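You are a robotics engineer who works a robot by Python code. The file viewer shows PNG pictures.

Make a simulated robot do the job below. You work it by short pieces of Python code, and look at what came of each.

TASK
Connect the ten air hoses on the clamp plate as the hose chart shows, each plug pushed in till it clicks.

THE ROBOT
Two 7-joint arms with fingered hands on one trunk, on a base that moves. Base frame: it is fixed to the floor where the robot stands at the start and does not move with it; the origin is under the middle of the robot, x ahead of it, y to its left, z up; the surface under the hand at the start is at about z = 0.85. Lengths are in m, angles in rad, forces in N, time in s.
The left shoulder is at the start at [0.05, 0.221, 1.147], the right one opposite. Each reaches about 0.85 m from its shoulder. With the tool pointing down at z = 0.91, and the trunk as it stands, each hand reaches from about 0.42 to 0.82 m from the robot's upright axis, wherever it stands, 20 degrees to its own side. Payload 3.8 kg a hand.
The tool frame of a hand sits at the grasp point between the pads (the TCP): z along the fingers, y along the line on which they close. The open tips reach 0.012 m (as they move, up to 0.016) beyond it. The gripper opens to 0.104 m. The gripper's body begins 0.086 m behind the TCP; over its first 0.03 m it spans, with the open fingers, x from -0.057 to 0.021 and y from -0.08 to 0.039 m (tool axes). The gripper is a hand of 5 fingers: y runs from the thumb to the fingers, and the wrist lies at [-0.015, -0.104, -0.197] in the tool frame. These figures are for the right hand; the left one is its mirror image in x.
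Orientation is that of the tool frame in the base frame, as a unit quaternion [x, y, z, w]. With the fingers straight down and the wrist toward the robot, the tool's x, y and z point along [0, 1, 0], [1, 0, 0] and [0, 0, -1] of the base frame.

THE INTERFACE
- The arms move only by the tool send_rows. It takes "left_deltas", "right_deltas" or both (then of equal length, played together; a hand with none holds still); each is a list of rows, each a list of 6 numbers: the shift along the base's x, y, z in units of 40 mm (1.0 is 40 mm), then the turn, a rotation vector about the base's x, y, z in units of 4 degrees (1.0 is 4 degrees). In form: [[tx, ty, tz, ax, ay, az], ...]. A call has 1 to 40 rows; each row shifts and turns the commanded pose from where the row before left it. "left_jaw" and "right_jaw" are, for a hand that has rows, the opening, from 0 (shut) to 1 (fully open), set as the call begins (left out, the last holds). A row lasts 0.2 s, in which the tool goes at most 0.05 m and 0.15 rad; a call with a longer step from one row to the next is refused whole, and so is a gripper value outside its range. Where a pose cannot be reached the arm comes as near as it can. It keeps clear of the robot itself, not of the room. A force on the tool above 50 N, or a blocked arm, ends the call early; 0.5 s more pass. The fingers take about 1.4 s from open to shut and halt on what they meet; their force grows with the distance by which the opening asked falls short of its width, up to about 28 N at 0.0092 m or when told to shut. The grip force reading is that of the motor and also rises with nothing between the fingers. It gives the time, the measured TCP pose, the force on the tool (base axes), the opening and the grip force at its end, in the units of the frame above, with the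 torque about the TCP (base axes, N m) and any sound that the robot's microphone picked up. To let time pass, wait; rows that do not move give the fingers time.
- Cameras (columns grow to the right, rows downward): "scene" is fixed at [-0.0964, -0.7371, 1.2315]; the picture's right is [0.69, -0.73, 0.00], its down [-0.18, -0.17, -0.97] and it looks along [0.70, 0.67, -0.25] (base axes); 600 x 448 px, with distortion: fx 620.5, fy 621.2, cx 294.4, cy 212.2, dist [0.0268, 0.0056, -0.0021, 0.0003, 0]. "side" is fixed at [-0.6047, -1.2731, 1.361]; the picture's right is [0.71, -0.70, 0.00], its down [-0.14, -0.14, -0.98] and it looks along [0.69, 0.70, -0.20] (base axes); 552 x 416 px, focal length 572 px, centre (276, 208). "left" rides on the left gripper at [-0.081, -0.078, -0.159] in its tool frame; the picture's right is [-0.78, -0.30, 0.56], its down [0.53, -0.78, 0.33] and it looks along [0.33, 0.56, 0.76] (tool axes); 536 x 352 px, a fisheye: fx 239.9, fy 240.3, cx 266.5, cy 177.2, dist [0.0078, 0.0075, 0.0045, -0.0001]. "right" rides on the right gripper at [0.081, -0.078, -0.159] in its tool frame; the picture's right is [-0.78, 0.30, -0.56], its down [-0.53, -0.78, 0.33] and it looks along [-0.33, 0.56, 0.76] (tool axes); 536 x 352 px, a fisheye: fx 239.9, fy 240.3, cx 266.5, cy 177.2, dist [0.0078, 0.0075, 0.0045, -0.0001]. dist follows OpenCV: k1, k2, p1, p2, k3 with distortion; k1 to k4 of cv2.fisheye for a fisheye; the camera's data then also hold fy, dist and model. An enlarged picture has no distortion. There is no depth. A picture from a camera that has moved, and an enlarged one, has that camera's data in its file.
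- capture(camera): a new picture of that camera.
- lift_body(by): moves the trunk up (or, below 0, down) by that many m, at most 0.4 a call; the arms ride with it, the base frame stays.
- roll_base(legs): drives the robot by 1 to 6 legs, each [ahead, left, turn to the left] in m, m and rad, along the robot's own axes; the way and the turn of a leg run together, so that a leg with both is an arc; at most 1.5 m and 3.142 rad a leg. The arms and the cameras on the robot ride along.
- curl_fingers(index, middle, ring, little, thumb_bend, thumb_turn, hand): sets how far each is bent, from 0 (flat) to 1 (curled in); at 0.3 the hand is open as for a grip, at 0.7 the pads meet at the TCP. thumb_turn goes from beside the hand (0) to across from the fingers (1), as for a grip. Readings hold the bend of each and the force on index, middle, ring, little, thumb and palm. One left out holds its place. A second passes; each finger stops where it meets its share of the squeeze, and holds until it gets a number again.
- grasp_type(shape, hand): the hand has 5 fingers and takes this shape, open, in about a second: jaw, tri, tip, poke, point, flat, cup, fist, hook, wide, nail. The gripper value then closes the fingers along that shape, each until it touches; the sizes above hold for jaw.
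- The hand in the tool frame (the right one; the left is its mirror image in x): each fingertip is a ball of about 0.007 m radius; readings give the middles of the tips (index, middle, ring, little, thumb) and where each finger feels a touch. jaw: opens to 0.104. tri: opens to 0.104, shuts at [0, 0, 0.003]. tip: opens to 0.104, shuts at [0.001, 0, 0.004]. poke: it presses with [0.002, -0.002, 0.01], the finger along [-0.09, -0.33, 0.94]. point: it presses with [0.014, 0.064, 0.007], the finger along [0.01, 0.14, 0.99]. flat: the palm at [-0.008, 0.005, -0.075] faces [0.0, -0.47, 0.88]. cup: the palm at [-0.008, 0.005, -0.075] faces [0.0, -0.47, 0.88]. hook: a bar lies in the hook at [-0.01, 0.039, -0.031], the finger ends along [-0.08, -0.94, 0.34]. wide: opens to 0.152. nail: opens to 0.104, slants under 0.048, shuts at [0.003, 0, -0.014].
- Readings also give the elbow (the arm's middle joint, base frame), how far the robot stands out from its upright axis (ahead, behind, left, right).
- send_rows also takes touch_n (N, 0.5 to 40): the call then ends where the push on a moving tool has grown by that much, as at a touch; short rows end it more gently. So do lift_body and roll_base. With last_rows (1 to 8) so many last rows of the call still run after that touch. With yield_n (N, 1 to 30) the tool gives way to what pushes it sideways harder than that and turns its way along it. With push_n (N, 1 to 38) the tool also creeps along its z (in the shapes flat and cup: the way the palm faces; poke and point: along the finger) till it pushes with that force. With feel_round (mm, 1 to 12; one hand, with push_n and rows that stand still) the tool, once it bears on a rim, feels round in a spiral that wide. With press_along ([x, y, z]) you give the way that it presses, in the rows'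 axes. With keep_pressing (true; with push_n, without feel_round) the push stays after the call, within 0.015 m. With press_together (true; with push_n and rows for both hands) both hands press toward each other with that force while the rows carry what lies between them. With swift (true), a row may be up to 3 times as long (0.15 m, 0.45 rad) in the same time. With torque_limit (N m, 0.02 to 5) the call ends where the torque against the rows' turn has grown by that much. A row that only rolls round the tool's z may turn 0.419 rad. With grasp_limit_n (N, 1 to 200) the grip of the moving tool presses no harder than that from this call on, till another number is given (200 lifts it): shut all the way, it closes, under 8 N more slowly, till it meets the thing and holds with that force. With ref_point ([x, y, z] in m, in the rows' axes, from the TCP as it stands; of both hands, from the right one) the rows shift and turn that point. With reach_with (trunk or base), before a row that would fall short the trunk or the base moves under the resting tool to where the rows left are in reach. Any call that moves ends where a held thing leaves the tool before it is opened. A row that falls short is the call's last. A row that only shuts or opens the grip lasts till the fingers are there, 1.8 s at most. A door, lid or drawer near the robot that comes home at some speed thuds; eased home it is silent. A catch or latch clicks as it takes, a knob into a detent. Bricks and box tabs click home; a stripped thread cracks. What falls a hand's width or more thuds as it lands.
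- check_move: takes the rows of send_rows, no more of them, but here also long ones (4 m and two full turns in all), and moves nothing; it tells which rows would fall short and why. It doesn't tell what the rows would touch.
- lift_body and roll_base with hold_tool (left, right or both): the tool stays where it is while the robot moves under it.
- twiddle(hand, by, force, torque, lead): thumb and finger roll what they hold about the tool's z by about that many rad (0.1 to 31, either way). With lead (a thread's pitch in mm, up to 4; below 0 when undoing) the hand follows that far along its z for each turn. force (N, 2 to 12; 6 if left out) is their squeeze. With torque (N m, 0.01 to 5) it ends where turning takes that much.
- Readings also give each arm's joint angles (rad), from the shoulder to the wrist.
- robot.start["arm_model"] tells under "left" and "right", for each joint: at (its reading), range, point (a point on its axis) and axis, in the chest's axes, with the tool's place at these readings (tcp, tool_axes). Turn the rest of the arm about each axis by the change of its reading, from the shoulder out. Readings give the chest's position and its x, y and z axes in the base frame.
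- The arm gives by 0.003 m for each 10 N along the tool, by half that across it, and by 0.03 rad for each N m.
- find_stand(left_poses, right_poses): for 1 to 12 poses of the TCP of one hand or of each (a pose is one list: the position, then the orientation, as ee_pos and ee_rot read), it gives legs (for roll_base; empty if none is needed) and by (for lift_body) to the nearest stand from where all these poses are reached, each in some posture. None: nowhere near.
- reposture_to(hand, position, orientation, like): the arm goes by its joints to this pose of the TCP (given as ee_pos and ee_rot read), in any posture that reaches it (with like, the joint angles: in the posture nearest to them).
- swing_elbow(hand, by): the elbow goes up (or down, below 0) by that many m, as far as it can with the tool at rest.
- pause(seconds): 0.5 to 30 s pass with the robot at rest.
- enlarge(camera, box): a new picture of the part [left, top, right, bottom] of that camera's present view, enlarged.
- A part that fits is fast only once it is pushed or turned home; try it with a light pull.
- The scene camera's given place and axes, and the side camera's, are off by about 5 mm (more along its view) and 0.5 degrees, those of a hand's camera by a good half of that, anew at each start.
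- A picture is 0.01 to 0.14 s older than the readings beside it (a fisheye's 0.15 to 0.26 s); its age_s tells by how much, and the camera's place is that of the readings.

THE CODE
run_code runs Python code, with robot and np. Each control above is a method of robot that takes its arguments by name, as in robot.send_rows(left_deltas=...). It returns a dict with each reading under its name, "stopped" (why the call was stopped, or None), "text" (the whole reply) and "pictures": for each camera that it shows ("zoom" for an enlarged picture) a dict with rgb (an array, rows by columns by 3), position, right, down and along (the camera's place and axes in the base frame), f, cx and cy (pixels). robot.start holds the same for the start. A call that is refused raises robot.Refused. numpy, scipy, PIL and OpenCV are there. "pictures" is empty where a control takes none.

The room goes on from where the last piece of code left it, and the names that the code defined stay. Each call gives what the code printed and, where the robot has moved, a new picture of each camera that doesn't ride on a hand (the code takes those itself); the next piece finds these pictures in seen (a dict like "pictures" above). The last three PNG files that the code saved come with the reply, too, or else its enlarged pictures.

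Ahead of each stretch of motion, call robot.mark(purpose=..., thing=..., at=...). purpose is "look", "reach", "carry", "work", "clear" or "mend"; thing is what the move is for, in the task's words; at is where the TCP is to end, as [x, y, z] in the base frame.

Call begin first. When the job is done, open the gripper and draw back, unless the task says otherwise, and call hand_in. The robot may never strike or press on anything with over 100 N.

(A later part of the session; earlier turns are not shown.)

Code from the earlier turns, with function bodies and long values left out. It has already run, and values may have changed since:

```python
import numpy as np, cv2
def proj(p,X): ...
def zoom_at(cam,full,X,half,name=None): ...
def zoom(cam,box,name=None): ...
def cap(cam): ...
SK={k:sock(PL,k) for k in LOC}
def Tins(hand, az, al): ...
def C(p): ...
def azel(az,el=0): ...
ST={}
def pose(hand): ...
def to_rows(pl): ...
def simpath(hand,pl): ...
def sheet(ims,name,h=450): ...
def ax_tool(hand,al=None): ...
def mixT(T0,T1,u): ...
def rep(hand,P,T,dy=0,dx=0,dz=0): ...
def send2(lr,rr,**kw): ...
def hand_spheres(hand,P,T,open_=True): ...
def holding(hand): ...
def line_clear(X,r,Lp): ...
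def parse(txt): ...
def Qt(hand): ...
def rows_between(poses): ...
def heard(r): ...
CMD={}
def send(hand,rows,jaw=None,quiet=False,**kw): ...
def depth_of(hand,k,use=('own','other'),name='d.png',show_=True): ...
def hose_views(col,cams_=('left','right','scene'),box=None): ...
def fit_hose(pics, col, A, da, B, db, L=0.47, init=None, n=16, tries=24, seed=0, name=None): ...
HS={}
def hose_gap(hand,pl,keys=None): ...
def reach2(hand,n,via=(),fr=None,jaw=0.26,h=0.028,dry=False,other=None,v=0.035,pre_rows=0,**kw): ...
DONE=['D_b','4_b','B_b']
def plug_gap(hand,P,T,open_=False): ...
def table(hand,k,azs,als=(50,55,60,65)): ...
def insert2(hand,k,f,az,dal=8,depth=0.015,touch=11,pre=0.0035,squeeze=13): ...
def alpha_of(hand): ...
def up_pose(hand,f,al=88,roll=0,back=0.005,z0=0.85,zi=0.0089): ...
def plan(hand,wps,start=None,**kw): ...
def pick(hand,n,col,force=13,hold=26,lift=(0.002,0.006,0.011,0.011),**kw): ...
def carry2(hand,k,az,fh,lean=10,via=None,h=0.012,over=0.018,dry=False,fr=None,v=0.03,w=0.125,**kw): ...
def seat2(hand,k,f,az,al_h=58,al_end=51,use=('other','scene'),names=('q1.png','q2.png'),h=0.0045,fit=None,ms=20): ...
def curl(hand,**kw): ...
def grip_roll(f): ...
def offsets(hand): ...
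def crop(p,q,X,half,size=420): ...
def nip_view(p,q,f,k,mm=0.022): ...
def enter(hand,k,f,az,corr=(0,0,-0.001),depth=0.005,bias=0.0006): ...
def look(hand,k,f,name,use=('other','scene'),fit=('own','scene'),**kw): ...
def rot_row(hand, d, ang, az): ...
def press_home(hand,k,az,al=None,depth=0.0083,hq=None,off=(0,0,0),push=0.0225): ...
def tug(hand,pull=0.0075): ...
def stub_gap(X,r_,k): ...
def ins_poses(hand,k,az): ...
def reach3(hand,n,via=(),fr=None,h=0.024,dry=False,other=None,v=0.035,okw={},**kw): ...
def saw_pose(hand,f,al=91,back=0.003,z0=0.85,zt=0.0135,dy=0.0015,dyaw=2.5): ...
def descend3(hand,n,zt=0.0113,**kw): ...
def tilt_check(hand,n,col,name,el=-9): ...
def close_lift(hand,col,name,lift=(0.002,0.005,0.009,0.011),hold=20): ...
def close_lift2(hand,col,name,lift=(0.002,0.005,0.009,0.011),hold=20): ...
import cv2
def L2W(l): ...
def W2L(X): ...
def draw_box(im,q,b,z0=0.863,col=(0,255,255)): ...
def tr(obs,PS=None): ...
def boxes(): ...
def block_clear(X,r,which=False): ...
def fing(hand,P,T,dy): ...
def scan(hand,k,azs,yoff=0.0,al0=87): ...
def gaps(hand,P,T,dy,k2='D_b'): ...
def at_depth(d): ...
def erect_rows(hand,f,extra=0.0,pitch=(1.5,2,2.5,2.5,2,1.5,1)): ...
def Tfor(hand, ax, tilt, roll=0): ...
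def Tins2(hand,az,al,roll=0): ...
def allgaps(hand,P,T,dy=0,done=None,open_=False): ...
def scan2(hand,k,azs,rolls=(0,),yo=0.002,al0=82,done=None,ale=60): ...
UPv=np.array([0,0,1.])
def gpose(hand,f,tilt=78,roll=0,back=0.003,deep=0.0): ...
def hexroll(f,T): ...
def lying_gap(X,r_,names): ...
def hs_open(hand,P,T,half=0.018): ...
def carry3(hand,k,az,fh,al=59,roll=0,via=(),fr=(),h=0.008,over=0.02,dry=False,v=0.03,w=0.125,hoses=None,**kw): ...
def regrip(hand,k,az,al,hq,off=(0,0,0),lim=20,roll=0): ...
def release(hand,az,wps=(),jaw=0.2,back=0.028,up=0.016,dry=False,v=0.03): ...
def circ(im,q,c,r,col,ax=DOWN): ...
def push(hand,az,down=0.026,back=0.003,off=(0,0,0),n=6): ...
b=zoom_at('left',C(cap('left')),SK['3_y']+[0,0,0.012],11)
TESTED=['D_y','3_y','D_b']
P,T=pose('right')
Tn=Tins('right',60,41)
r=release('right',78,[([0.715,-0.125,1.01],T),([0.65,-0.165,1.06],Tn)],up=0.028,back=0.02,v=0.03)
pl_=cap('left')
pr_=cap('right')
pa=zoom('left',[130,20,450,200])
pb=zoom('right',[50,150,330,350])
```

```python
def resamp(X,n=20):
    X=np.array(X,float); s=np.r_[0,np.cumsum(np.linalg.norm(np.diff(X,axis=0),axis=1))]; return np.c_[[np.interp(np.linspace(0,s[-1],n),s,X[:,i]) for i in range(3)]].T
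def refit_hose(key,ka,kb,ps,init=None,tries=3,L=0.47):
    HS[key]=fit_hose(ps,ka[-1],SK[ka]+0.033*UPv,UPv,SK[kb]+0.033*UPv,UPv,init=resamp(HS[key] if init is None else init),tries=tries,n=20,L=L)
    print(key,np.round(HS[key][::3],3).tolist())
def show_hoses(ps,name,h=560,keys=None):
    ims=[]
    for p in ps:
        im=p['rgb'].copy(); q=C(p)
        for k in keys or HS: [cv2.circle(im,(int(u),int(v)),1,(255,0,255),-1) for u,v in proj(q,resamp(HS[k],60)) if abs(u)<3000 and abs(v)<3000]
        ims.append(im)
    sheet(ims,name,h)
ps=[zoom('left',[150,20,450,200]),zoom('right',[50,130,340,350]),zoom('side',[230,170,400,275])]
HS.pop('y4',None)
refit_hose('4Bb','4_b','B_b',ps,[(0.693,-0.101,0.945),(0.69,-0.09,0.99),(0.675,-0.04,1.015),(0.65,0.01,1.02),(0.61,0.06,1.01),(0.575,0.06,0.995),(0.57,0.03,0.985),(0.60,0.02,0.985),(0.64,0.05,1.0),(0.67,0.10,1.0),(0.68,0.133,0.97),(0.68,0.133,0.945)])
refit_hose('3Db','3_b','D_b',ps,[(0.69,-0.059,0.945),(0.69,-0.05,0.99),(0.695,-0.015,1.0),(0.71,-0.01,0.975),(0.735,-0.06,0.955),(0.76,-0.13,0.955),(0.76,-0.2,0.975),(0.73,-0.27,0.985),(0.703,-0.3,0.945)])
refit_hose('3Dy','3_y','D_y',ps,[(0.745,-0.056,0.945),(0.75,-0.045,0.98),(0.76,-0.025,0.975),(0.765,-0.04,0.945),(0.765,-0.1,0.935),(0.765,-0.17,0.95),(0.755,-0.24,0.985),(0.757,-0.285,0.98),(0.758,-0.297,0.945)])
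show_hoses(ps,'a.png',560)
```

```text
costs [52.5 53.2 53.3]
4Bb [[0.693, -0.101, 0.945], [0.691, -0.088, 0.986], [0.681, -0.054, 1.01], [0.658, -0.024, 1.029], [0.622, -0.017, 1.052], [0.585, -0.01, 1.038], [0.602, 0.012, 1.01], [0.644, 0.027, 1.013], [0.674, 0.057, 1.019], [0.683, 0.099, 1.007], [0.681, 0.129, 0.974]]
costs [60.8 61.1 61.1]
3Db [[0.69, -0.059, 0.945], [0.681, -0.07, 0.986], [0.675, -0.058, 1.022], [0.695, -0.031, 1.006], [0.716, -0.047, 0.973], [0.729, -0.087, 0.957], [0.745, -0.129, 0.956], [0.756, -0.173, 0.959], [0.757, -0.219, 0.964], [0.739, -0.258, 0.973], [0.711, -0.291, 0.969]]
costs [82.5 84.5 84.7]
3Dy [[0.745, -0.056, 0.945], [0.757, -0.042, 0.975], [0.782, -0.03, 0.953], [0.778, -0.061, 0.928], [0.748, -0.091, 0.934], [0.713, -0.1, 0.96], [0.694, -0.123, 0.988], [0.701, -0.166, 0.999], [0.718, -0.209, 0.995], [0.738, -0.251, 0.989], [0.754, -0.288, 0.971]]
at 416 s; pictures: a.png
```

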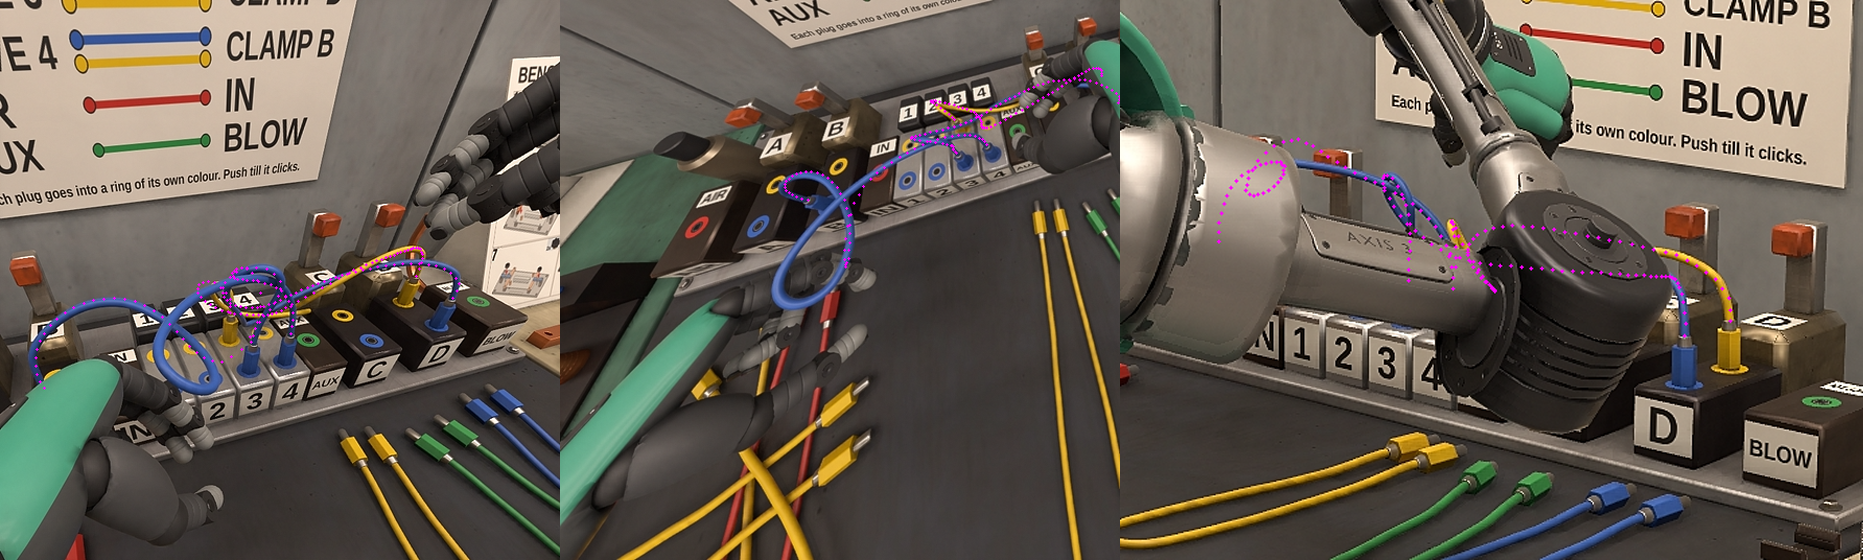

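```python
refit_hose('3Dy','3_y','D_y',ps,[(0.745,-0.056,0.945),(0.75,-0.045,0.98),(0.76,-0.025,0.975),(0.765,-0.04,0.945),(0.765,-0.1,0.935),(0.765,-0.17,0.95),(0.755,-0.24,0.985),(0.757,-0.285,0.98),(0.758,-0.297,0.945)],L=0.41)
def show_path(hand,pl,skip=(),tip=None,step=1):
    for p_,t_ in pl[0][::step]:
        X,r_=hand_spheres(hand,p_,t_,open_=False); print(np.round(p_,3),allgaps(hand,p_,t_,0.005,[d for d in DONE if d not in skip]),{k_:int(1000*line_clear(X,r_,HS[k_])) for k_ in HS})
    o=simpath(hand,pl); print('err',round(max(x[1] for x in o),4),np.round(o[-1][0],2))
def test_wps(hand,k,az,al=41,hq=0.029):
    T2=Tins(hand,az,al); P2=SK[k]+[0,0,hq]-T2@Qt(hand)
    return [(P2-0.035*azel(az)+[0,0,0.022],T2),(P2-0.012*azel(az)+[0,0,0.004],T2,0.015),(P2,T2,0.008)]
wps=test_wps('right','4_b',55); pl=plan('right',wps); show_path('right',pl,skip=['4_b'])
```

```text
costs [81.6 81.6 81.9]
3Dy [[0.745, -0.056, 0.945], [0.754, -0.043, 0.971], [0.777, -0.034, 0.955], [0.776, -0.059, 0.932], [0.75, -0.087, 0.934], [0.721, -0.106, 0.952], [0.716, -0.137, 0.973], [0.726, -0.176, 0.981], [0.74, -0.215, 0.984], [0.751, -0.254, 0.984], [0.757, -0.289, 0.968]]
[ 0.651 -0.162  1.052] [125 135 139 127] {'4Bb': 93, '3Db': 89, '3Dy': 79}
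[ 0.656 -0.155  1.03 ] [103 113 118 107] {'4Bb': 73, '3Db': 74, '3Dy': 60}
[ 0.663 -0.144  1.001] [73 82 89 81] {'4Bb': 48, '3Db': 57, '3Dy': 36}
[ 0.67  -0.134  0.975] [47 56 66 62] {'4Bb': 28, '3Db': 50, '3Dy': 15}
[ 0.677 -0.125  0.959] [31 38 50 50] {'4Bb': 14, '3Db': 36, '3Dy': 4}
[ 0.683 -0.116  0.951] [23 30 38 40] {'4Bb': 6, '3Db': 26, '3Dy': -2}
[ 0.688 -0.109  0.946] [18 25 28 32] {'4Bb': 3, '3Db': 18, '3Dy': -8}
[ 0.691 -0.105  0.944] [16 23 23 27] {'4Bb': 4, '3Db': 14, '3Dy': -10}
[ 0.692 -0.103  0.943] [16 22 21 25] {'4Bb': 3, '3Db': 12, '3Dy': -10}
err 0.0001 [ 1.25  0.18 -1.14  1.37  0.3  -1.22  1.95]
at 416 s; pictures: none, as the robot has not moved
```

```python
HS['3Dy']=resamp([(0.745,-0.056,0.945),(0.754,-0.043,0.971),(0.777,-0.034,0.96),(0.778,-0.055,0.94),(0.768,-0.1,0.945),(0.76,-0.17,0.962),(0.752,-0.24,0.982),(0.757,-0.285,0.972),(0.758,-0.297,0.945)],33)
THING='blue hose for valve 4 and clamp B'
def pull_test(hand,k,d=0.008,name='b.png'):
    r=send(hand,[[0]*6]*2,jaw=0.0,grasp_limit_n=22); z0=pose(hand)[0][2]; F0=ST[hand+'_wrist_force'][2]
    if ST[hand+'_finger forces'][4]<3: print('NO GRIP'); return r
    robot.mark(purpose='work',thing=THING,at=list(map(float,pose(hand)[0]+[0,0,0.002])))
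    r=send(hand,[[0,0,d/2/0.04,0,0,0]]*2); print('rise',round(1000*(pose(hand)[0][2]-z0),1),'F',ST[hand+'_wrist_force'][2]-F0,heard(r))
    return r
def peek(cam,k,name='b.png',half=0.035,h=600):
    _=cap('side'); fo=C(cap(cam)); X=SK[k]+[0,0,0.012]; hf=max(6,int(fo['f']*half/np.linalg.norm(X-fo['position']))); p=zoom_at(cam,fo,X,hf)
    if name: sheet([p],name,h)
    return p
robot.mark(purpose='reach',thing=THING,at=list(map(float,wps[-1][0])))
r=send('right',to_rows(pl))
r=pull_test('right','4_b'); _=peek('left','4_b')
```

```text
t=417.9 ee_pos=[0.691, -0.1046, 0.9437] wrist_force=[0.4, 1.2, -0.7] finger forces=[0.0, 0.0, 0.1, 0.0, 0.0, 0.1] tips [[9.2, 16.8, 3.6], [-9.8, 16.8, 3.5], [-0.4, -18.5, 1.9]] 
t=419.3 ee_pos=[0.691, -0.1042, 0.9441] wrist_force=[0.4, 0.1, 1.3] finger forces=[3.0, 6.0, 0.0, 0.0, 8.5, 0.1] tips [[7.5, 6.0, 3.6], [-9.6, 9.9, 4.0], [0.5, -14.0, 2.5]] 
t=420.2 ee_pos=[0.6934, -0.1023, 0.9485] wrist_force=[1.3, -0.5, -8.4] finger forces=[0.1, 10.7, 0.1, 0.0, 11.5, 0.1] tips [[10.7, 0.1, 2.2], [-15.4, 7.4, 3.9], [-1.1, -8.7, 2.0]] 
rise 4.4 F -9.700000000000001 []
at 420 s; pictures: scene, side, b.png
```

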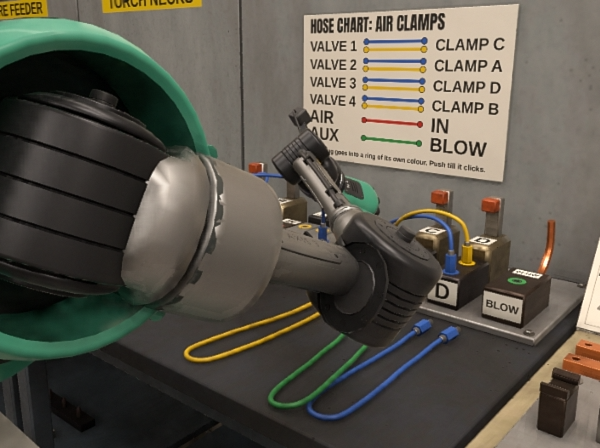

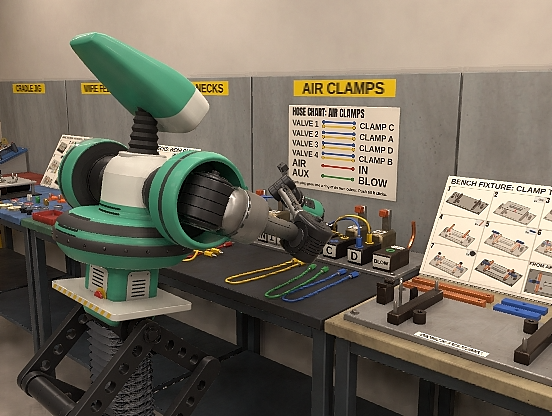

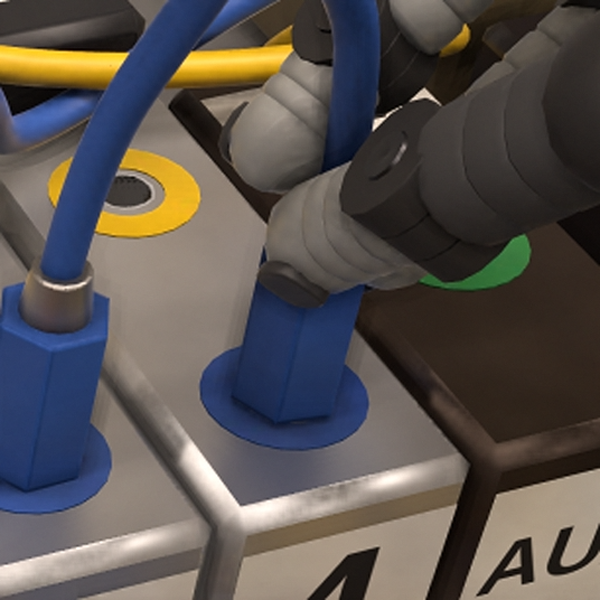

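```python
TESTED.append('4_b')
for k,azs in(('3_b',(0,-15,-30,-45,-60)),('B_b',(0,-20,-40,-60))):
  for az in azs:
    for al in(41,50):
        T2=Tins('left',az,al); P2=SK[k]+[0,0,0.027]-T2@Qt('left'); X,r_=hand_spheres('left',P2,T2,open_=False)
        print(k,az,al,allgaps('left',P2,T2,0.005,[d for d in DONE if d!=k]),{k_:int(1000*line_clear(X[np.linalg.norm(X-P2,axis=1)>0.025],r_[np.linalg.norm(X-P2,axis=1)>0.025],HS[k_])) for k_ in HS},(rep('left',P2,T2) or [0,None])[1])
X,r_=hand_spheres('left',*pose('left'),open_=False); print({k_:int(1000*line_clear(X,r_,HS[k_])) for k_ in HS}); print(np.round(pose('left')[1],2))
```

```text
3_b 0 41 [14 20 13 12] {'4Bb': 10, '3Db': 11, '3Dy': 47} 0.18
3_b 0 50 [13 20 13 14] {'4Bb': 14, '3Db': 13, '3Dy': 49} 0.31
3_b -15 41 [14 20 15 18] {'4Bb': 6, '3Db': 11, '3Dy': 41} 0.3
3_b -15 50 [13 20 15 19] {'4Bb': 18, '3Db': 13, '3Dy': 43} 0.45
3_b -30 41 [14 20 17 22] {'4Bb': 1, '3Db': 9, '3Dy': 34} 0.5
3_b -30 50 [13 19 17 22] {'4Bb': 5, '3Db': 13, '3Dy': 36} 0.63
3_b -45 41 [14 20 20 25] {'4Bb': -21, '3Db': 3, '3Dy': 28} 0.74
3_b -45 50 [13 14 20 25] {'4Bb': -18, '3Db': 9, '3Dy': 30} 0.77
3_b -60 41 [14 20 22 21] {'4Bb': -28, '3Db': -1, '3Dy': 22} 0.86
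3_b -60 50 [13 12 23 23] {'4Bb': -32, '3Db': 4, '3Dy': 24} 0.83
B_b 0 41 [ 14  20 155 152] {'4Bb': 12, '3Db': 119, '3Dy': 166} 0.32
B_b 0 50 [ 13  20 155 155] {'4Bb': 13, '3Db': 128, '3Dy': 167} 0.43
B_b -20 41 [ 14  20 163 166] {'4Bb': 12, '3Db': 147, '3Dy': 174} 0.63
B_b -20 50 [ 13  20 164 167] {'4Bb': 13, '3Db': 149, '3Dy': 176} 0.71
B_b -40 41 [ 14  20 168 173] {'4Bb': 12, '3Db': 156, '3Dy': 183} 0.79
B_b -40 50 [ 13  20 168 173] {'4Bb': 13, '3Db': 158, '3Dy': 185} 0.76
B_b -60 41 [ 14  20 172 177] {'4Bb': 12, '3Db': 164, '3Dy': 183} 0.94
B_b -60 50 [ 13  14 172 177] {'4Bb': 13, '3Db': 167, '3Dy': 185} 0.95
{'4Bb': 19, '3Db': 108, '3Dy': 167}
[[ 0.01  0.99  0.11]
 [ 0.81  0.05 -0.58]
 [-0.58  0.1  -0.81]]
at 420 s; pictures: none, as the robot has not moved
```

```python
Pl,Tl=pose('left'); T2=Tins('left',-25,50)
wl=[([0.585,-0.015,0.945],mixT(Tl,T2,0.6))]+[(p-[0,0,0.012*(i==0)],t,*rest) for i,(p,t,*rest) in enumerate(test_wps('left','3_b',-25,al=50,hq=0.025))]
pl=plan('left',wl); show_path('left',pl,skip=['3_b'])
```

```text
[0.564 0.027 0.959] [ 82  96 102  97] {'4Bb': 19, '3Db': 107, '3Dy': 166}
[0.567 0.021 0.957] [ 80  95 105 101] {'4Bb': 17, '3Db': 104, '3Dy': 162}
[0.571 0.012 0.954] [ 77  94 111 108] {'4Bb': 16, '3Db': 101, '3Dy': 157}
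[0.575 0.004 0.951] [ 74  91 113 112] {'4Bb': 14, '3Db': 98, '3Dy': 151}
[ 0.579 -0.004  0.949] [ 71  88 117 116] {'4Bb': 13, '3Db': 96, '3Dy': 146}
[ 0.586 -0.012  0.946] [ 66  85 114 117] {'4Bb': 10, '3Db': 91, '3Dy': 139}
[ 0.6   -0.021  0.946] [ 56  76 100 103] {'4Bb': 3, '3Db': 76, '3Dy': 125}
[ 0.62  -0.028  0.947] [41 58 84 86] {'4Bb': -6, '3Db': 56, '3Dy': 105}
[ 0.64  -0.036  0.948] [28 42 63 67] {'4Bb': -13, '3Db': 37, '3Dy': 85}
[ 0.657 -0.044  0.947] [20 31 45 48] {'4Bb': -3, '3Db': 21, '3Dy': 67}
[ 0.671 -0.05   0.945] [17 24 31 35] {'4Bb': 4, '3Db': 9, '3Dy': 52}
[ 0.681 -0.054  0.942] [13 21 22 27] {'4Bb': 9, '3Db': 3, '3Dy': 42}
[ 0.686 -0.057  0.94 ] [12 19 17 23] {'4Bb': 13, '3Db': 3, '3Dy': 36}
[ 0.688 -0.058  0.939] [11 18 16 22] {'4Bb': 14, '3Db': 4, '3Dy': 34}
err 0.0001 [ 1.04  0.51 -1.    1.69  0.03 -1.46  2.32]
at 420 s; pictures: none, as the robot has not moved
```

```python
def both(lr,rr,**kw):
    n=max(len(lr),len(rr)); lr=list(lr)+[[0]*6]*(n-len(lr)); rr=list(rr)+[[0]*6]*(n-len(rr))
    r=send2(lr,rr,**kw); CMD['left']=pose('left'); CMD['right']=pose('right'); return r
def release_rows(hand,az,wps=(),**kw):
    Pc,Tc=CMD[hand]; P,T=pose(hand); P0=P-[0,0,0.002]
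    return rows_between([(Pc,Tc),(P0,T),(P0,T)])+to_rows(release(hand,az,wps,dry=True,**kw))
P,T=pose('right')
rr=release_rows('right',55,[([0.60,-0.25,1.02],Tins('right',62,45))],back=0.035,up=0.02)
THING='blue hose for valve 3 and clamp D'
robot.mark(purpose='reach',thing=THING,at=list(map(float,wl[-1][0])))
r=both(to_rows(pl),rr,right_jaw=0.2,grasp_limit_n=200)
r=pull_test('left','3_b',d=0.007); _=peek('right','3_b')
```

```text
t=423.5 ee_pos=[0.6864, -0.0566, 0.9396] wrist_force=[-0.2, -0.2, -0.5] finger forces=[0.0, 0.0, 0.1, 0.1, 0.1, 0.0] tips [[-9.0, 18.0, 4.1], [9.9, 17.9, 3.7], [-0.3, -20.5, 2.6]] 
t=423.5 ee_pos=[0.6001, -0.2479, 1.0189] wrist_force=[-0.1, 0.8, -0.4] finger forces=[0.1, 0.0, 0.0, 0.1, 0.1, 0.0] tips [[8.8, 17.3, 4.6], [-8.5, 18.3, 4.0], [0.6, -18.0, 2.7]] 
t=424.9 ee_pos=[0.6868, -0.0552, 0.9397] wrist_force=[-0.7, 1.3, 0.4] finger forces=[5.7, 11.1, 0.1, 0.1, 15.5, 0.0] tips [[-8.8, 6.9, 3.7], [9.4, 7.5, 3.8], [0.1, -14.8, 3.7]] 
t=425.8 ee_pos=[0.6879, -0.0557, 0.9461] wrist_force=[-1.3, 2.4, -2.4] finger forces=[8.6, 6.9, 0.0, 0.1, 15.5, 0.0] tips [[-6.4, 7.1, 3.3], [10.7, 9.3, 5.2], [4.6, -10.9, 1.9]] 
rise 6.4 F -2.8 []
at 426 s; pictures: scene, side, b.png
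```

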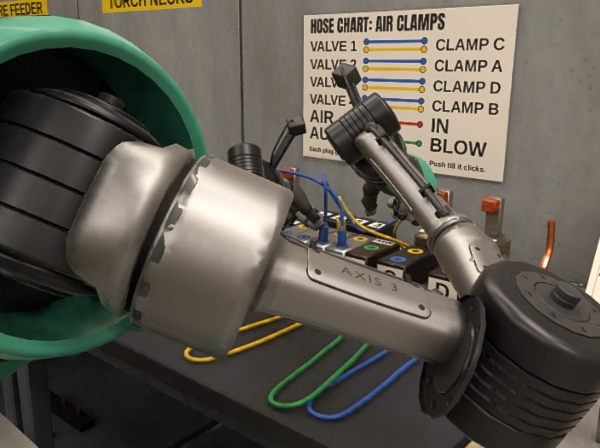

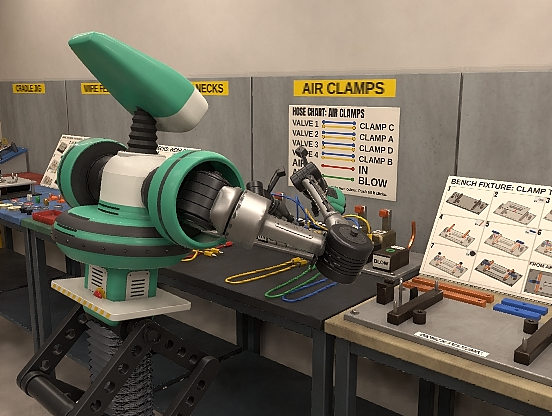

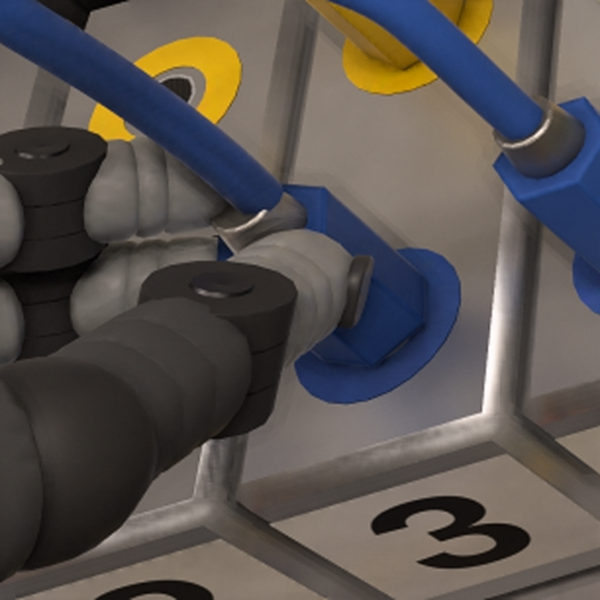

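```python
S1=cap('scene'); a=zoom_at('scene',C(S1),(SK['3_b']+SK['4_b'])/2+[0,0,0.012],18)
r=send('left',[[0,0,0.002/0.04,0,0,0]]*2); print(heard(r))
_=cap('side'); S1=cap('scene'); b=zoom_at('scene',C(S1),(SK['3_b']+SK['4_b'])/2+[0,0,0.012],18); c=peek('right','3_b',name=None)
sheet([a,b,c],'b.png',500)
```

```text
t=427.5 ee_pos=[0.6853, -0.0553, 0.9524] wrist_force=[-3.1, 2.0, -0.1] finger forces=[0.0, 0.1, 0.0, 0.1, 0.1, 0.0] tips [[-7.2, 3.1, 2.4], [8.4, 0.1, 2.3], [-1.4, -0.2, 0.6]] ['stopped in row 2 (left hand): the held thing left the tool; the commanded pose is now the measured one']
[]
at 427 s; pictures: scene, side, b.png
```

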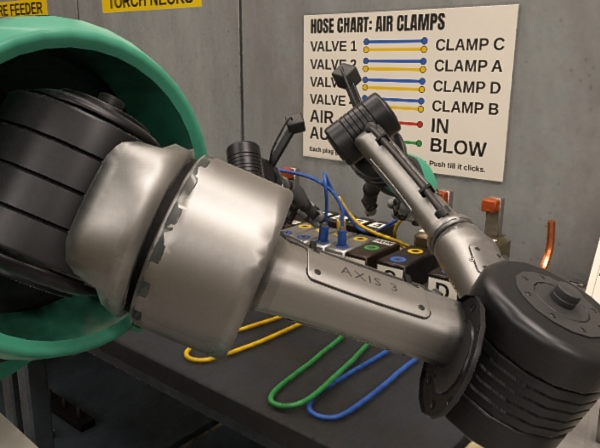

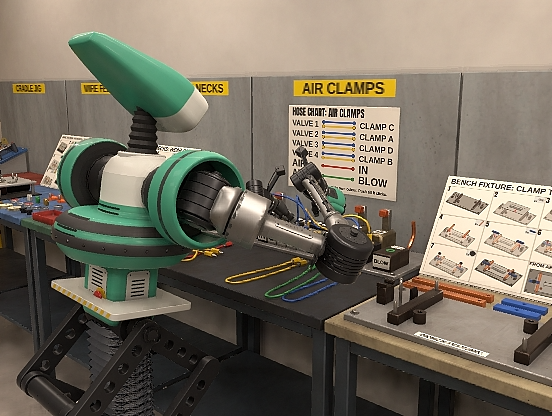

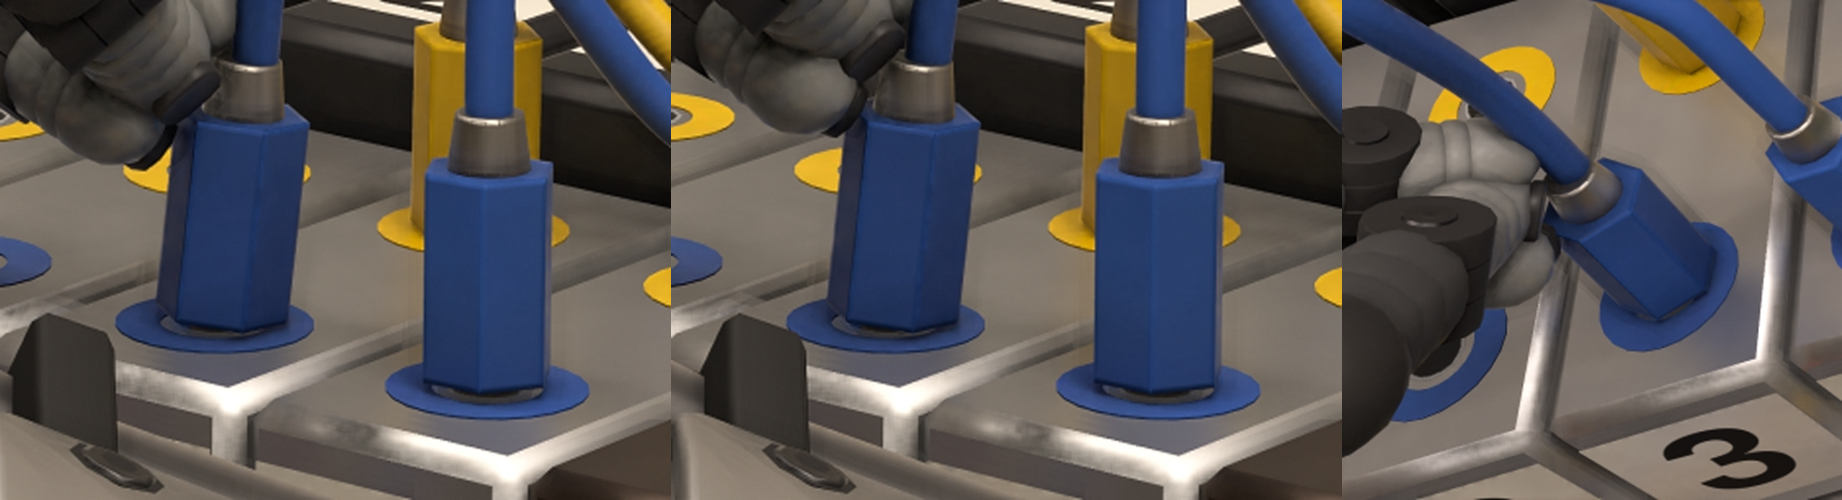

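```python
robot.mark(purpose='mend',thing=THING,at=list(map(float,SK['3_b']+[0,0,0.026])))
r=regrip('left','3_b',-25,50,0.023,off=0.003*azel(-25),lim=24); print(r.get('left_touch'),offsets('left'))
```

```text
t=429.8 ee_pos=[0.6905, -0.0601, 0.9357] wrist_force=[0.4, 0.6, -0.5] finger forces=[0.0, 0.0, 0.0, 0.0, 0.0, 0.0] tips [[-8.5, 16.7, 4.6], [7.7, 18.0, 4.3], [-0.3, -18.9, 3.5]] 
t=431.2 ee_pos=[0.6909, -0.0602, 0.9353] wrist_force=[0.2, -1.4, -0.4] finger forces=[4.4, 5.2, 0.0, 0.0, 8.7, 0.1] tips [[-8.3, 8.6, 4.6], [8.2, 12.4, 3.6], [0.1, -13.2, 1.5]] 
[[-0.0057, 0.0038, 0.0024], [0.0067, 0.0069, 0.0051], None, None, [0.0007, -0.0091, 0.0009]] [-2.2, 1.5, -0.6]
at 431 s; pictures: scene, side
```

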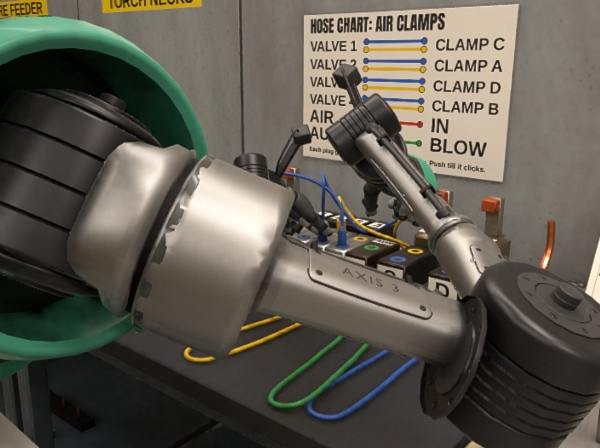

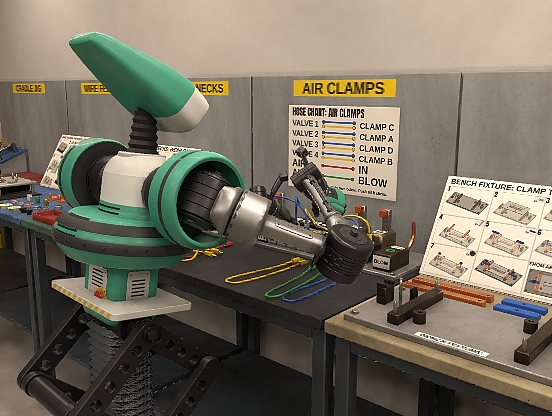

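```python
robot.mark(purpose='work',thing=THING,at=list(map(float,pose('left')[0]+[0,0,0.002])))
r=send('left',[[0]*6,[0,0,0.004/0.04,0,0,0],[0,0,0.004/0.04,0,0,0]]); print(heard(r),offsets('left'))
_=cap('side'); S1=cap('scene'); b=zoom_at('scene',C(S1),(SK['3_b']+SK['4_b'])/2+[0,0,0.012],18); sheet([b],'b.png',500)
```

```text
t=432.3 ee_pos=[0.6916, -0.0598, 0.9401] wrist_force=[0.5, -1.8, -6.7] finger forces=[7.0, 11.9, 0.0, 0.0, 18.7, 0.0] tips [[-7.7, 2.6, 1.7], [8.6, 12.1, 4.0], [4.5, -10.2, 2.7]] 
[] [-1.7, 0.9, -1.4]
at 432 s; pictures: scene, side, b.png
```

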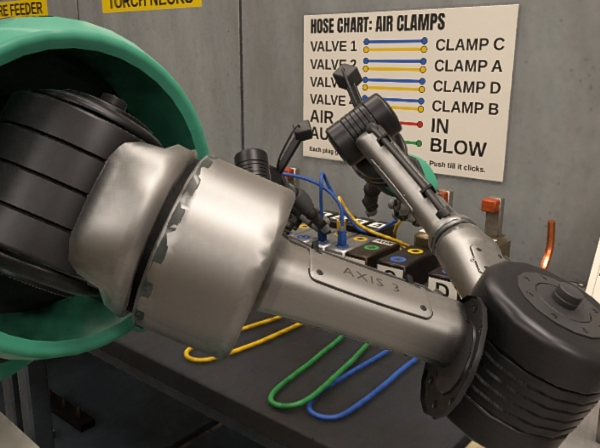

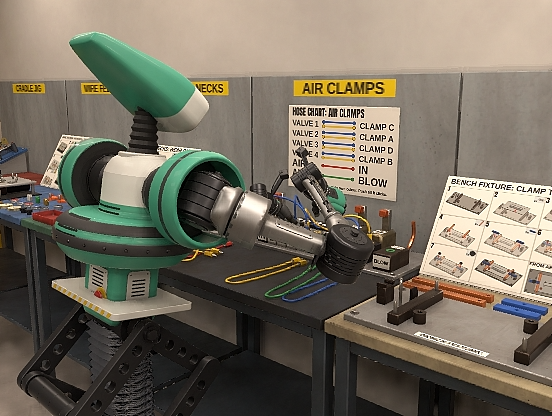

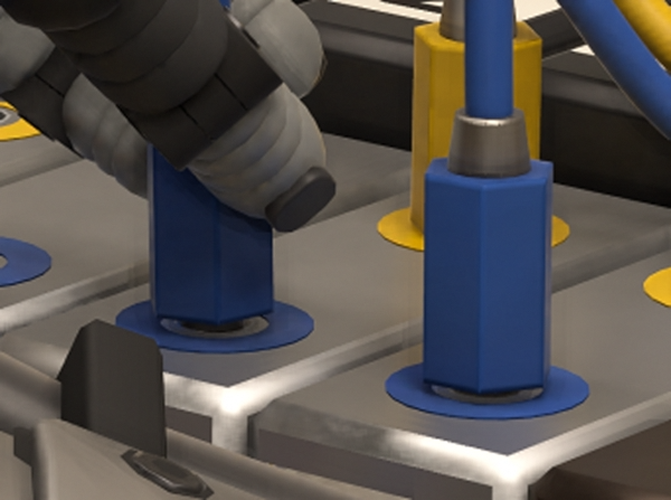

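```python
a=zoom_at('scene',C(cap('scene')),(SK['3_b']+SK['4_b'])/2+[0,0,0.012],18)
r=send('left',[[0,0,0.0025/0.04,0,0,0],[0]*6,[0]*6]); print(heard(r),offsets('left'),r.get('left_mean force'))
_=cap('side'); S1=cap('scene'); b=zoom_at('scene',C(S1),(SK['3_b']+SK['4_b'])/2+[0,0,0.012],18); sheet([a,b],'b.png',500)
```

```text
t=433.1 ee_pos=[0.6933, -0.0603, 0.9428] wrist_force=[0.9, -2.3, -9.6] finger forces=[6.2, 11.7, 0.1, 0.0, 18.7, 0.1] tips [[-7.0, 3.0, 2.1], [10.2, 11.9, 4.4], [4.5, -10.2, 2.7]] 
[] [-4.7, 0.6, -1.2] [1.55, -1.55, -8.16]
at 433 s; pictures: scene, side, b.png
```

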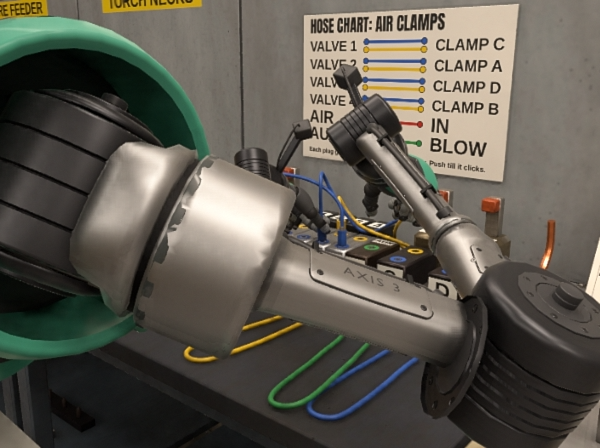

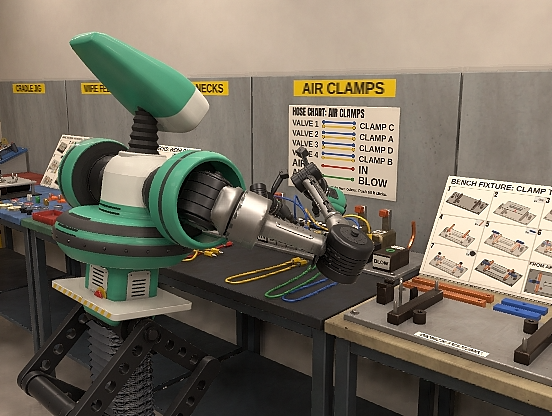

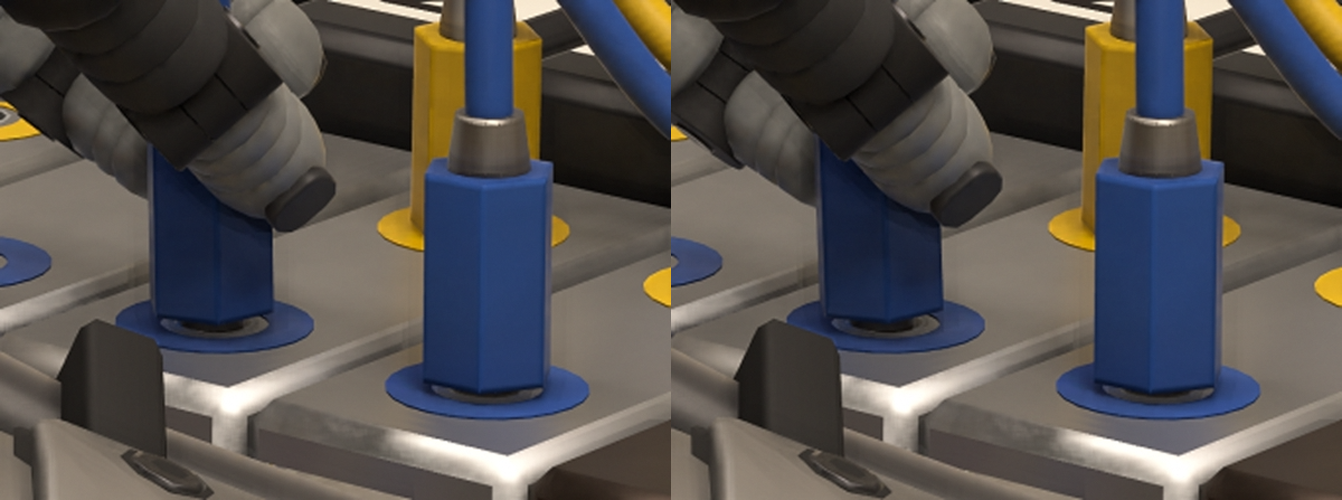

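```python
TESTED.append('3_b')
r=send('left',[[-0.0003/0.04,0,-0.0055/0.04,0,0,0]]*4); print(heard(r))
_=cap('side'); S1=cap('scene'); b=zoom_at('scene',C(S1),(SK['3_b']+SK['4_b'])/2+[0,0,0.012],18); sheet([b],'b.png',400)
P,T=pose('left'); TB=Tins('left',-40,50)
wl=[([0.60,-0.02,0.935],T),([0.56,0.04,0.925],mixT(T,TB,0.5)),([0.575,0.13,0.935],TB)]+[(p-[0,0,0.012*(i==0)]+0.003*azel(-40),t,*rest) for i,(p,t,*rest) in enumerate(test_wps('left','B_b',-40,al=50,hq=0.021))]
pl=release('left',-25,wl,dry=True,up=0.006,back=0.035); show_path('left',pl,skip=['3_b','B_b'],step=2)
```

```text
t=434.2 ee_pos=[0.6911, -0.0595, 0.9376] wrist_force=[3.6, -0.1, 16.2] finger forces=[9.3, 16.2, 0.0, 0.1, 20.1, 0.1] tips [[-7.0, 3.0, 2.1], [10.2, 11.9, 4.4], [-0.6, -10.0, 2.4]] 
[]
[ 0.684 -0.056  0.937] [ 9 16 18 25] {'4Bb': 15, '3Db': 3, '3Dy': 39}
[ 0.638 -0.036  0.939] [24 37 63 68] {'4Bb': 0, '3Db': 41, '3Dy': 88}
[ 0.591 -0.004  0.932] [ 59  64 120 125] {'4Bb': 36, '3Db': 97, '3Dy': 143}
[0.565 0.045 0.927] [ 61  59 173 179] {'4Bb': 79, '3Db': 148, '3Dy': 188}
[0.571 0.102 0.932] [ 66  64 214 219] {'4Bb': 83, '3Db': 180, '3Dy': 218}
[0.604 0.14  0.939] [ 40  60 221 226] {'4Bb': 52, '3Db': 188, '3Dy': 223}
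[0.653 0.151 0.943] [ 17  25 204 208] {'4Bb': 15, '3Db': 177, '3Dy': 203}
[0.675 0.139 0.938] [  9  17 183 188] {'4Bb': 3, '3Db': 162, '3Dy': 183}
[0.681 0.134 0.935] [  7  14 176 181] {'4Bb': 6, '3Db': 157, '3Dy': 176}
err 0.0001 [ 0.89  1.08 -0.83  1.73  0.5  -0.8   1.97]
at 434 s; pictures: scene, side, b.png
```

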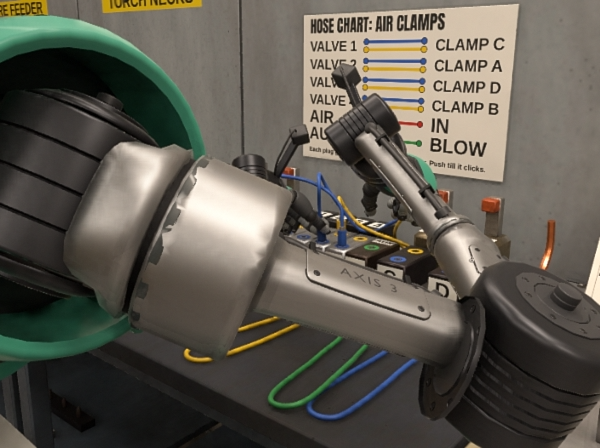

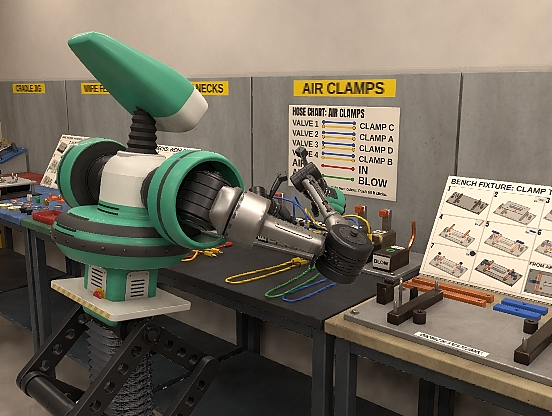

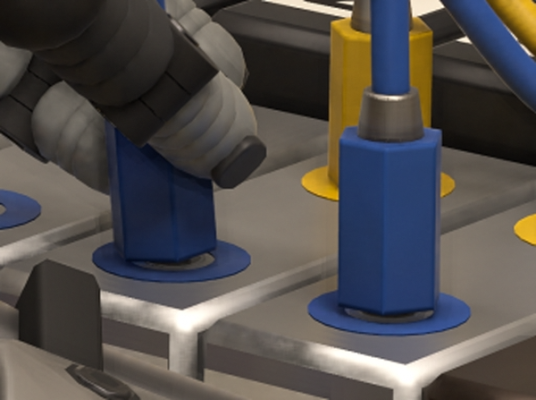

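```python
THING='blue hose for valve 4 and clamp B'
rows=release_rows('left',-25,wl,up=0.006,back=0.035)
robot.mark(purpose='reach',thing=THING,at=list(map(float,wl[-1][0])))
r=send('left',rows,jaw=0.2,grasp_limit_n=200)
r=send('left',[[0]*6]*3,jaw=0.0,grasp_limit_n=24); print(offsets('left'))
if holding('left'):
    robot.mark(purpose='work',thing=THING,at=list(map(float,pose('left')[0]+[0,0,0.002])))
    r=send('left',[[0,0,0.0045/0.04,0,0,0]]*2); print(heard(r),offsets('left'))
a=peek('right','B_b',name=None); b=peek('left','B_b',name=None); sheet([a,b],'b.png',500)
```

```text
t=438.3 ee_pos=[0.6803, 0.1352, 0.9352] wrist_force=[-0.1, -0.9, 1.1] finger forces=[0.1, 0.0, 0.1, 0.1, 0.0, 0.1] tips [[-9.5, 16.6, 4.7], [8.8, 16.8, 3.5], [0.9, -18.2, 3.6]] 
t=440.1 ee_pos=[0.6809, 0.134, 0.9348] wrist_force=[-1.1, -1.9, 0.0] finger forces=[8.1, 13.3, 0.0, 0.1, 21.9, 0.0] tips [[-10.3, 6.4, 3.1], [8.0, 11.1, 4.4], [0.1, -11.6, 2.0]] 
[-1.4, -1.7, 0.2]
t=441.0 ee_pos=[0.6842, 0.1334, 0.9398] wrist_force=[3.3, -2.4, -8.1] finger forces=[5.3, 13.0, 0.0, 0.0, 19.7, 0.0] tips [[-8.1, 2.2, 2.0], [15.0, 10.6, 3.4], [3.3, -12.0, 2.1]] 
[] [-4.2, 1.4, 0.1]
at 441 s; pictures: scene, side, b.png
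```

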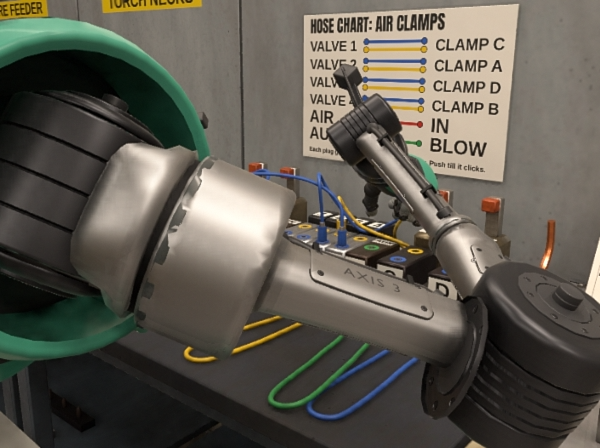

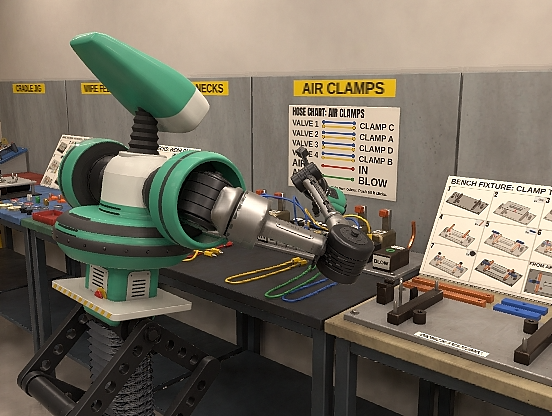

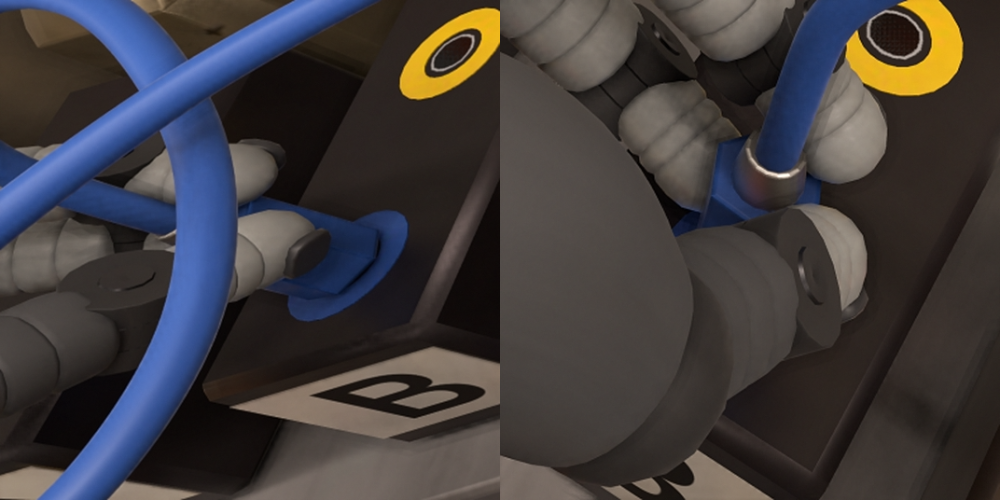

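```python
TESTED.append('B_b')
def ins_set(hand,k,az,ro,ale=59,al0=83,yo=0.001):
    out=[]
    T=Tins2(hand,az,ale,ro); a=T@ax_tool(hand,al0); out.append((SK[k]-[0,0,0.003]-0.031*a-T@(Qt(hand)+[0,yo,0]),T,yo))
    T=Tins2(hand,az,ale-11,ro); out.append((SK[k]+[0,0,0.020]-T@(Qt(hand)+[0,yo,0]),T,yo))
    T=Tins2(hand,az,42,0); out.append((SK[k]+[0,0,0.035]-T@Qt(hand),T,0.005)); out.append((SK[k]+[0,0,0.028]-T@Qt(hand),T,0)); return out
def need(hand,k,az,ro):
    gb=[];gn={}
    for P,T,dy in ins_set(hand,k,az,ro):
        X,r_=hand_spheres(hand,P,T,open_=False); Xf,rf=fing(hand,P,T,dy); gb.append(min(block_clear(Xf,rf),block_clear(X[27:],r_[27:])))
        X=np.vstack([Xf,X[26:]]); r_=np.r_[rf,r_[26:]]
        for q in SK:
            if q==k or np.linalg.norm(SK[q]-SK[k])>0.14: continue
            g=min(line_clear(X,r_,np.array([SK[q]+[0,0,z] for z in(0,0.021)]))-0.0055,line_clear(X,r_,np.array([SK[q]+[0,0,z] for z in(0.026,0.032)]))-0.002); gn[q]=min(gn.get(q,1),g)
    return min(gb),gn
TB2={}
for k in [q for q in SK if q not in DONE]:
    for hand,s in(('right',1),('left',-1)):
        line=[]
        for az in(0,15,30,45,60,75,90):
            best=None
            for ro in(0,6,12):
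                gb,gn=need(hand,k,s*az,ro); gd=min([gn[q] for q in gn if q in DONE]+[0.02]); sc=min(gb,gd)
                if best is None or sc>best[0]+0.0005: best=(sc,ro,gn)
            TB2[k,hand,s*az]=best
            if best[0]>0.0005: line.append('%d/%d:%d%s'%(s*az,best[1],best[0]*1000,''.join(' '+q+('!' if g<-0.003 else '?') for q,g in best[2].items() if g<0.001)))
        print(k,hand[0].upper(),' | '.join(line))
```

```text
AIR_r R 0/12:3 | 15/12:3 | 30/12:3 | 45/0:5 | 60/12:7 A_b! | 75/12:8 A_b! | 90/12:8 A_b!
AIR_r L 0/12:3 | -15/12:3 | -30/12:4 | -45/6:7 | -60/12:8 | -75/12:8 | -90/12:8
IN_r R 0/12:3 | 15/12:3 1_b? | 30/12:3 1_b! | 45/12:3 1_b! | 60/12:3 1_b! 2_b! | 75/12:3 1_b! 2_b! | 90/12:3 1_b! 2_b!
IN_r L 0/12:3 1_b! | -15/12:3 1_b? | -30/6:5 | -90/6:2 B_y!
AUX_g R 0/0:1 | 15/6:2 | 30/0:4 | 45/12:5 C_b? | 60/12:3 C_b! | 75/12:3 C_b! | 90/12:3 C_b! C_y?
AUX_g L 
BLOW_g R 0/12:3 | 15/12:3 | 30/12:3 | 45/0:5 | 60/12:7 | 75/12:8 | 90/12:8
BLOW_g L 0/12:3 | -15/12:3 | -30/12:4 | -45/6:5
A_b R 0/12:8 | 15/12:8 | 30/12:8 | 45/12:8 | 60/12:8
A_b L 0/12:8 | -15/12:8 | -30/12:8 | -45/12:8 | -60/12:8 | -75/12:8 | -90/12:8 AIR_r!
A_y R 0/12:3 A_b! | 15/12:3 A_b! | 30/12:4 A_b! | 45/12:5 A_b?
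A_y L 0/12:3 A_b! | -15/12:3 A_b! | -30/6:4 | -45/12:6 A_b? | -60/12:5 AIR_r! A_b?
B_y R 45/0:2 IN_r! | 60/6:2 IN_r! | 75/12:1 IN_r!
B_y L -30/0:3 | -45/0:2 | -60/6:1 A_b!
1_b R 0/12:8 | 15/12:8 | 30/12:8 2_b! | 45/12:5 2_b! | 60/12:3 2_b!
1_b L 0/12:8 2_b? | -15/12:8 | -30/12:8 | -45/12:3 | -60/12:3 IN_r? | -75/12:3 IN_r?
1_y R 0/12:3 IN_r! 1_b! | 15/12:3 IN_r? 1_b! 2_b? | 30/12:3 1_b! 2_b! 2_y!
1_y L 0/12:3 1_b! 2_y? | -15/12:3 IN_r? 1_b! | -30/12:3 IN_r! | -45/12:3 IN_r! 1_b? | -60/12:3 IN_r! 1_b? | -75/0:0 IN_r!
2_b R 0/12:6 1_b? | 15/12:1 1_b?
2_b L 0/0:6 1_b? | -15/0:6 1_b! | -30/0:5 1_b! | -45/12:3 1_b! | -60/12:3 1_b! | -75/12:3 1_b! | -90/12:3 IN_r! 1_b!
2_y R 0/12:3 1_y? 2_b!
2_y L 0/6:2 2_b! | -15/6:2 1_b! 1_y? 2_b! | -30/12:3 1_b! 1_y! | -45/12:3 1_b! 1_y! 2_b? | -60/12:3 IN_r! 1_b? 1_y! 2_b? | -75/12:3 IN_r! 1_y! | -90/12:1 IN_r? 1_y!
4_y R 45/6:1 AUX_g! | 60/6:2 AUX_g! | 75/6:2 AUX_g! | 90/12:2 AUX_g? C_b!
4_y L 
C_b R 0/12:8 | 15/12:8 | 30/12:8 | 45/12:8 | 60/12:8
C_b L 0/12:8 | -15/12:8 | -30/12:8 | -45/12:4 | -60/12:3 | -75/12:3
C_y R 0/12:3 C_b! | 15/12:3 C_b! | 30/12:4 C_b! | 45/12:5 C_b?
C_y L 0/12:3 C_b! | -15/12:3 C_b! | -30/6:4 | -45/12:4 AUX_g! C_b? | -60/12:3 AUX_g! C_b?
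at 441 s; pictures: none, as the robot has not moved
```

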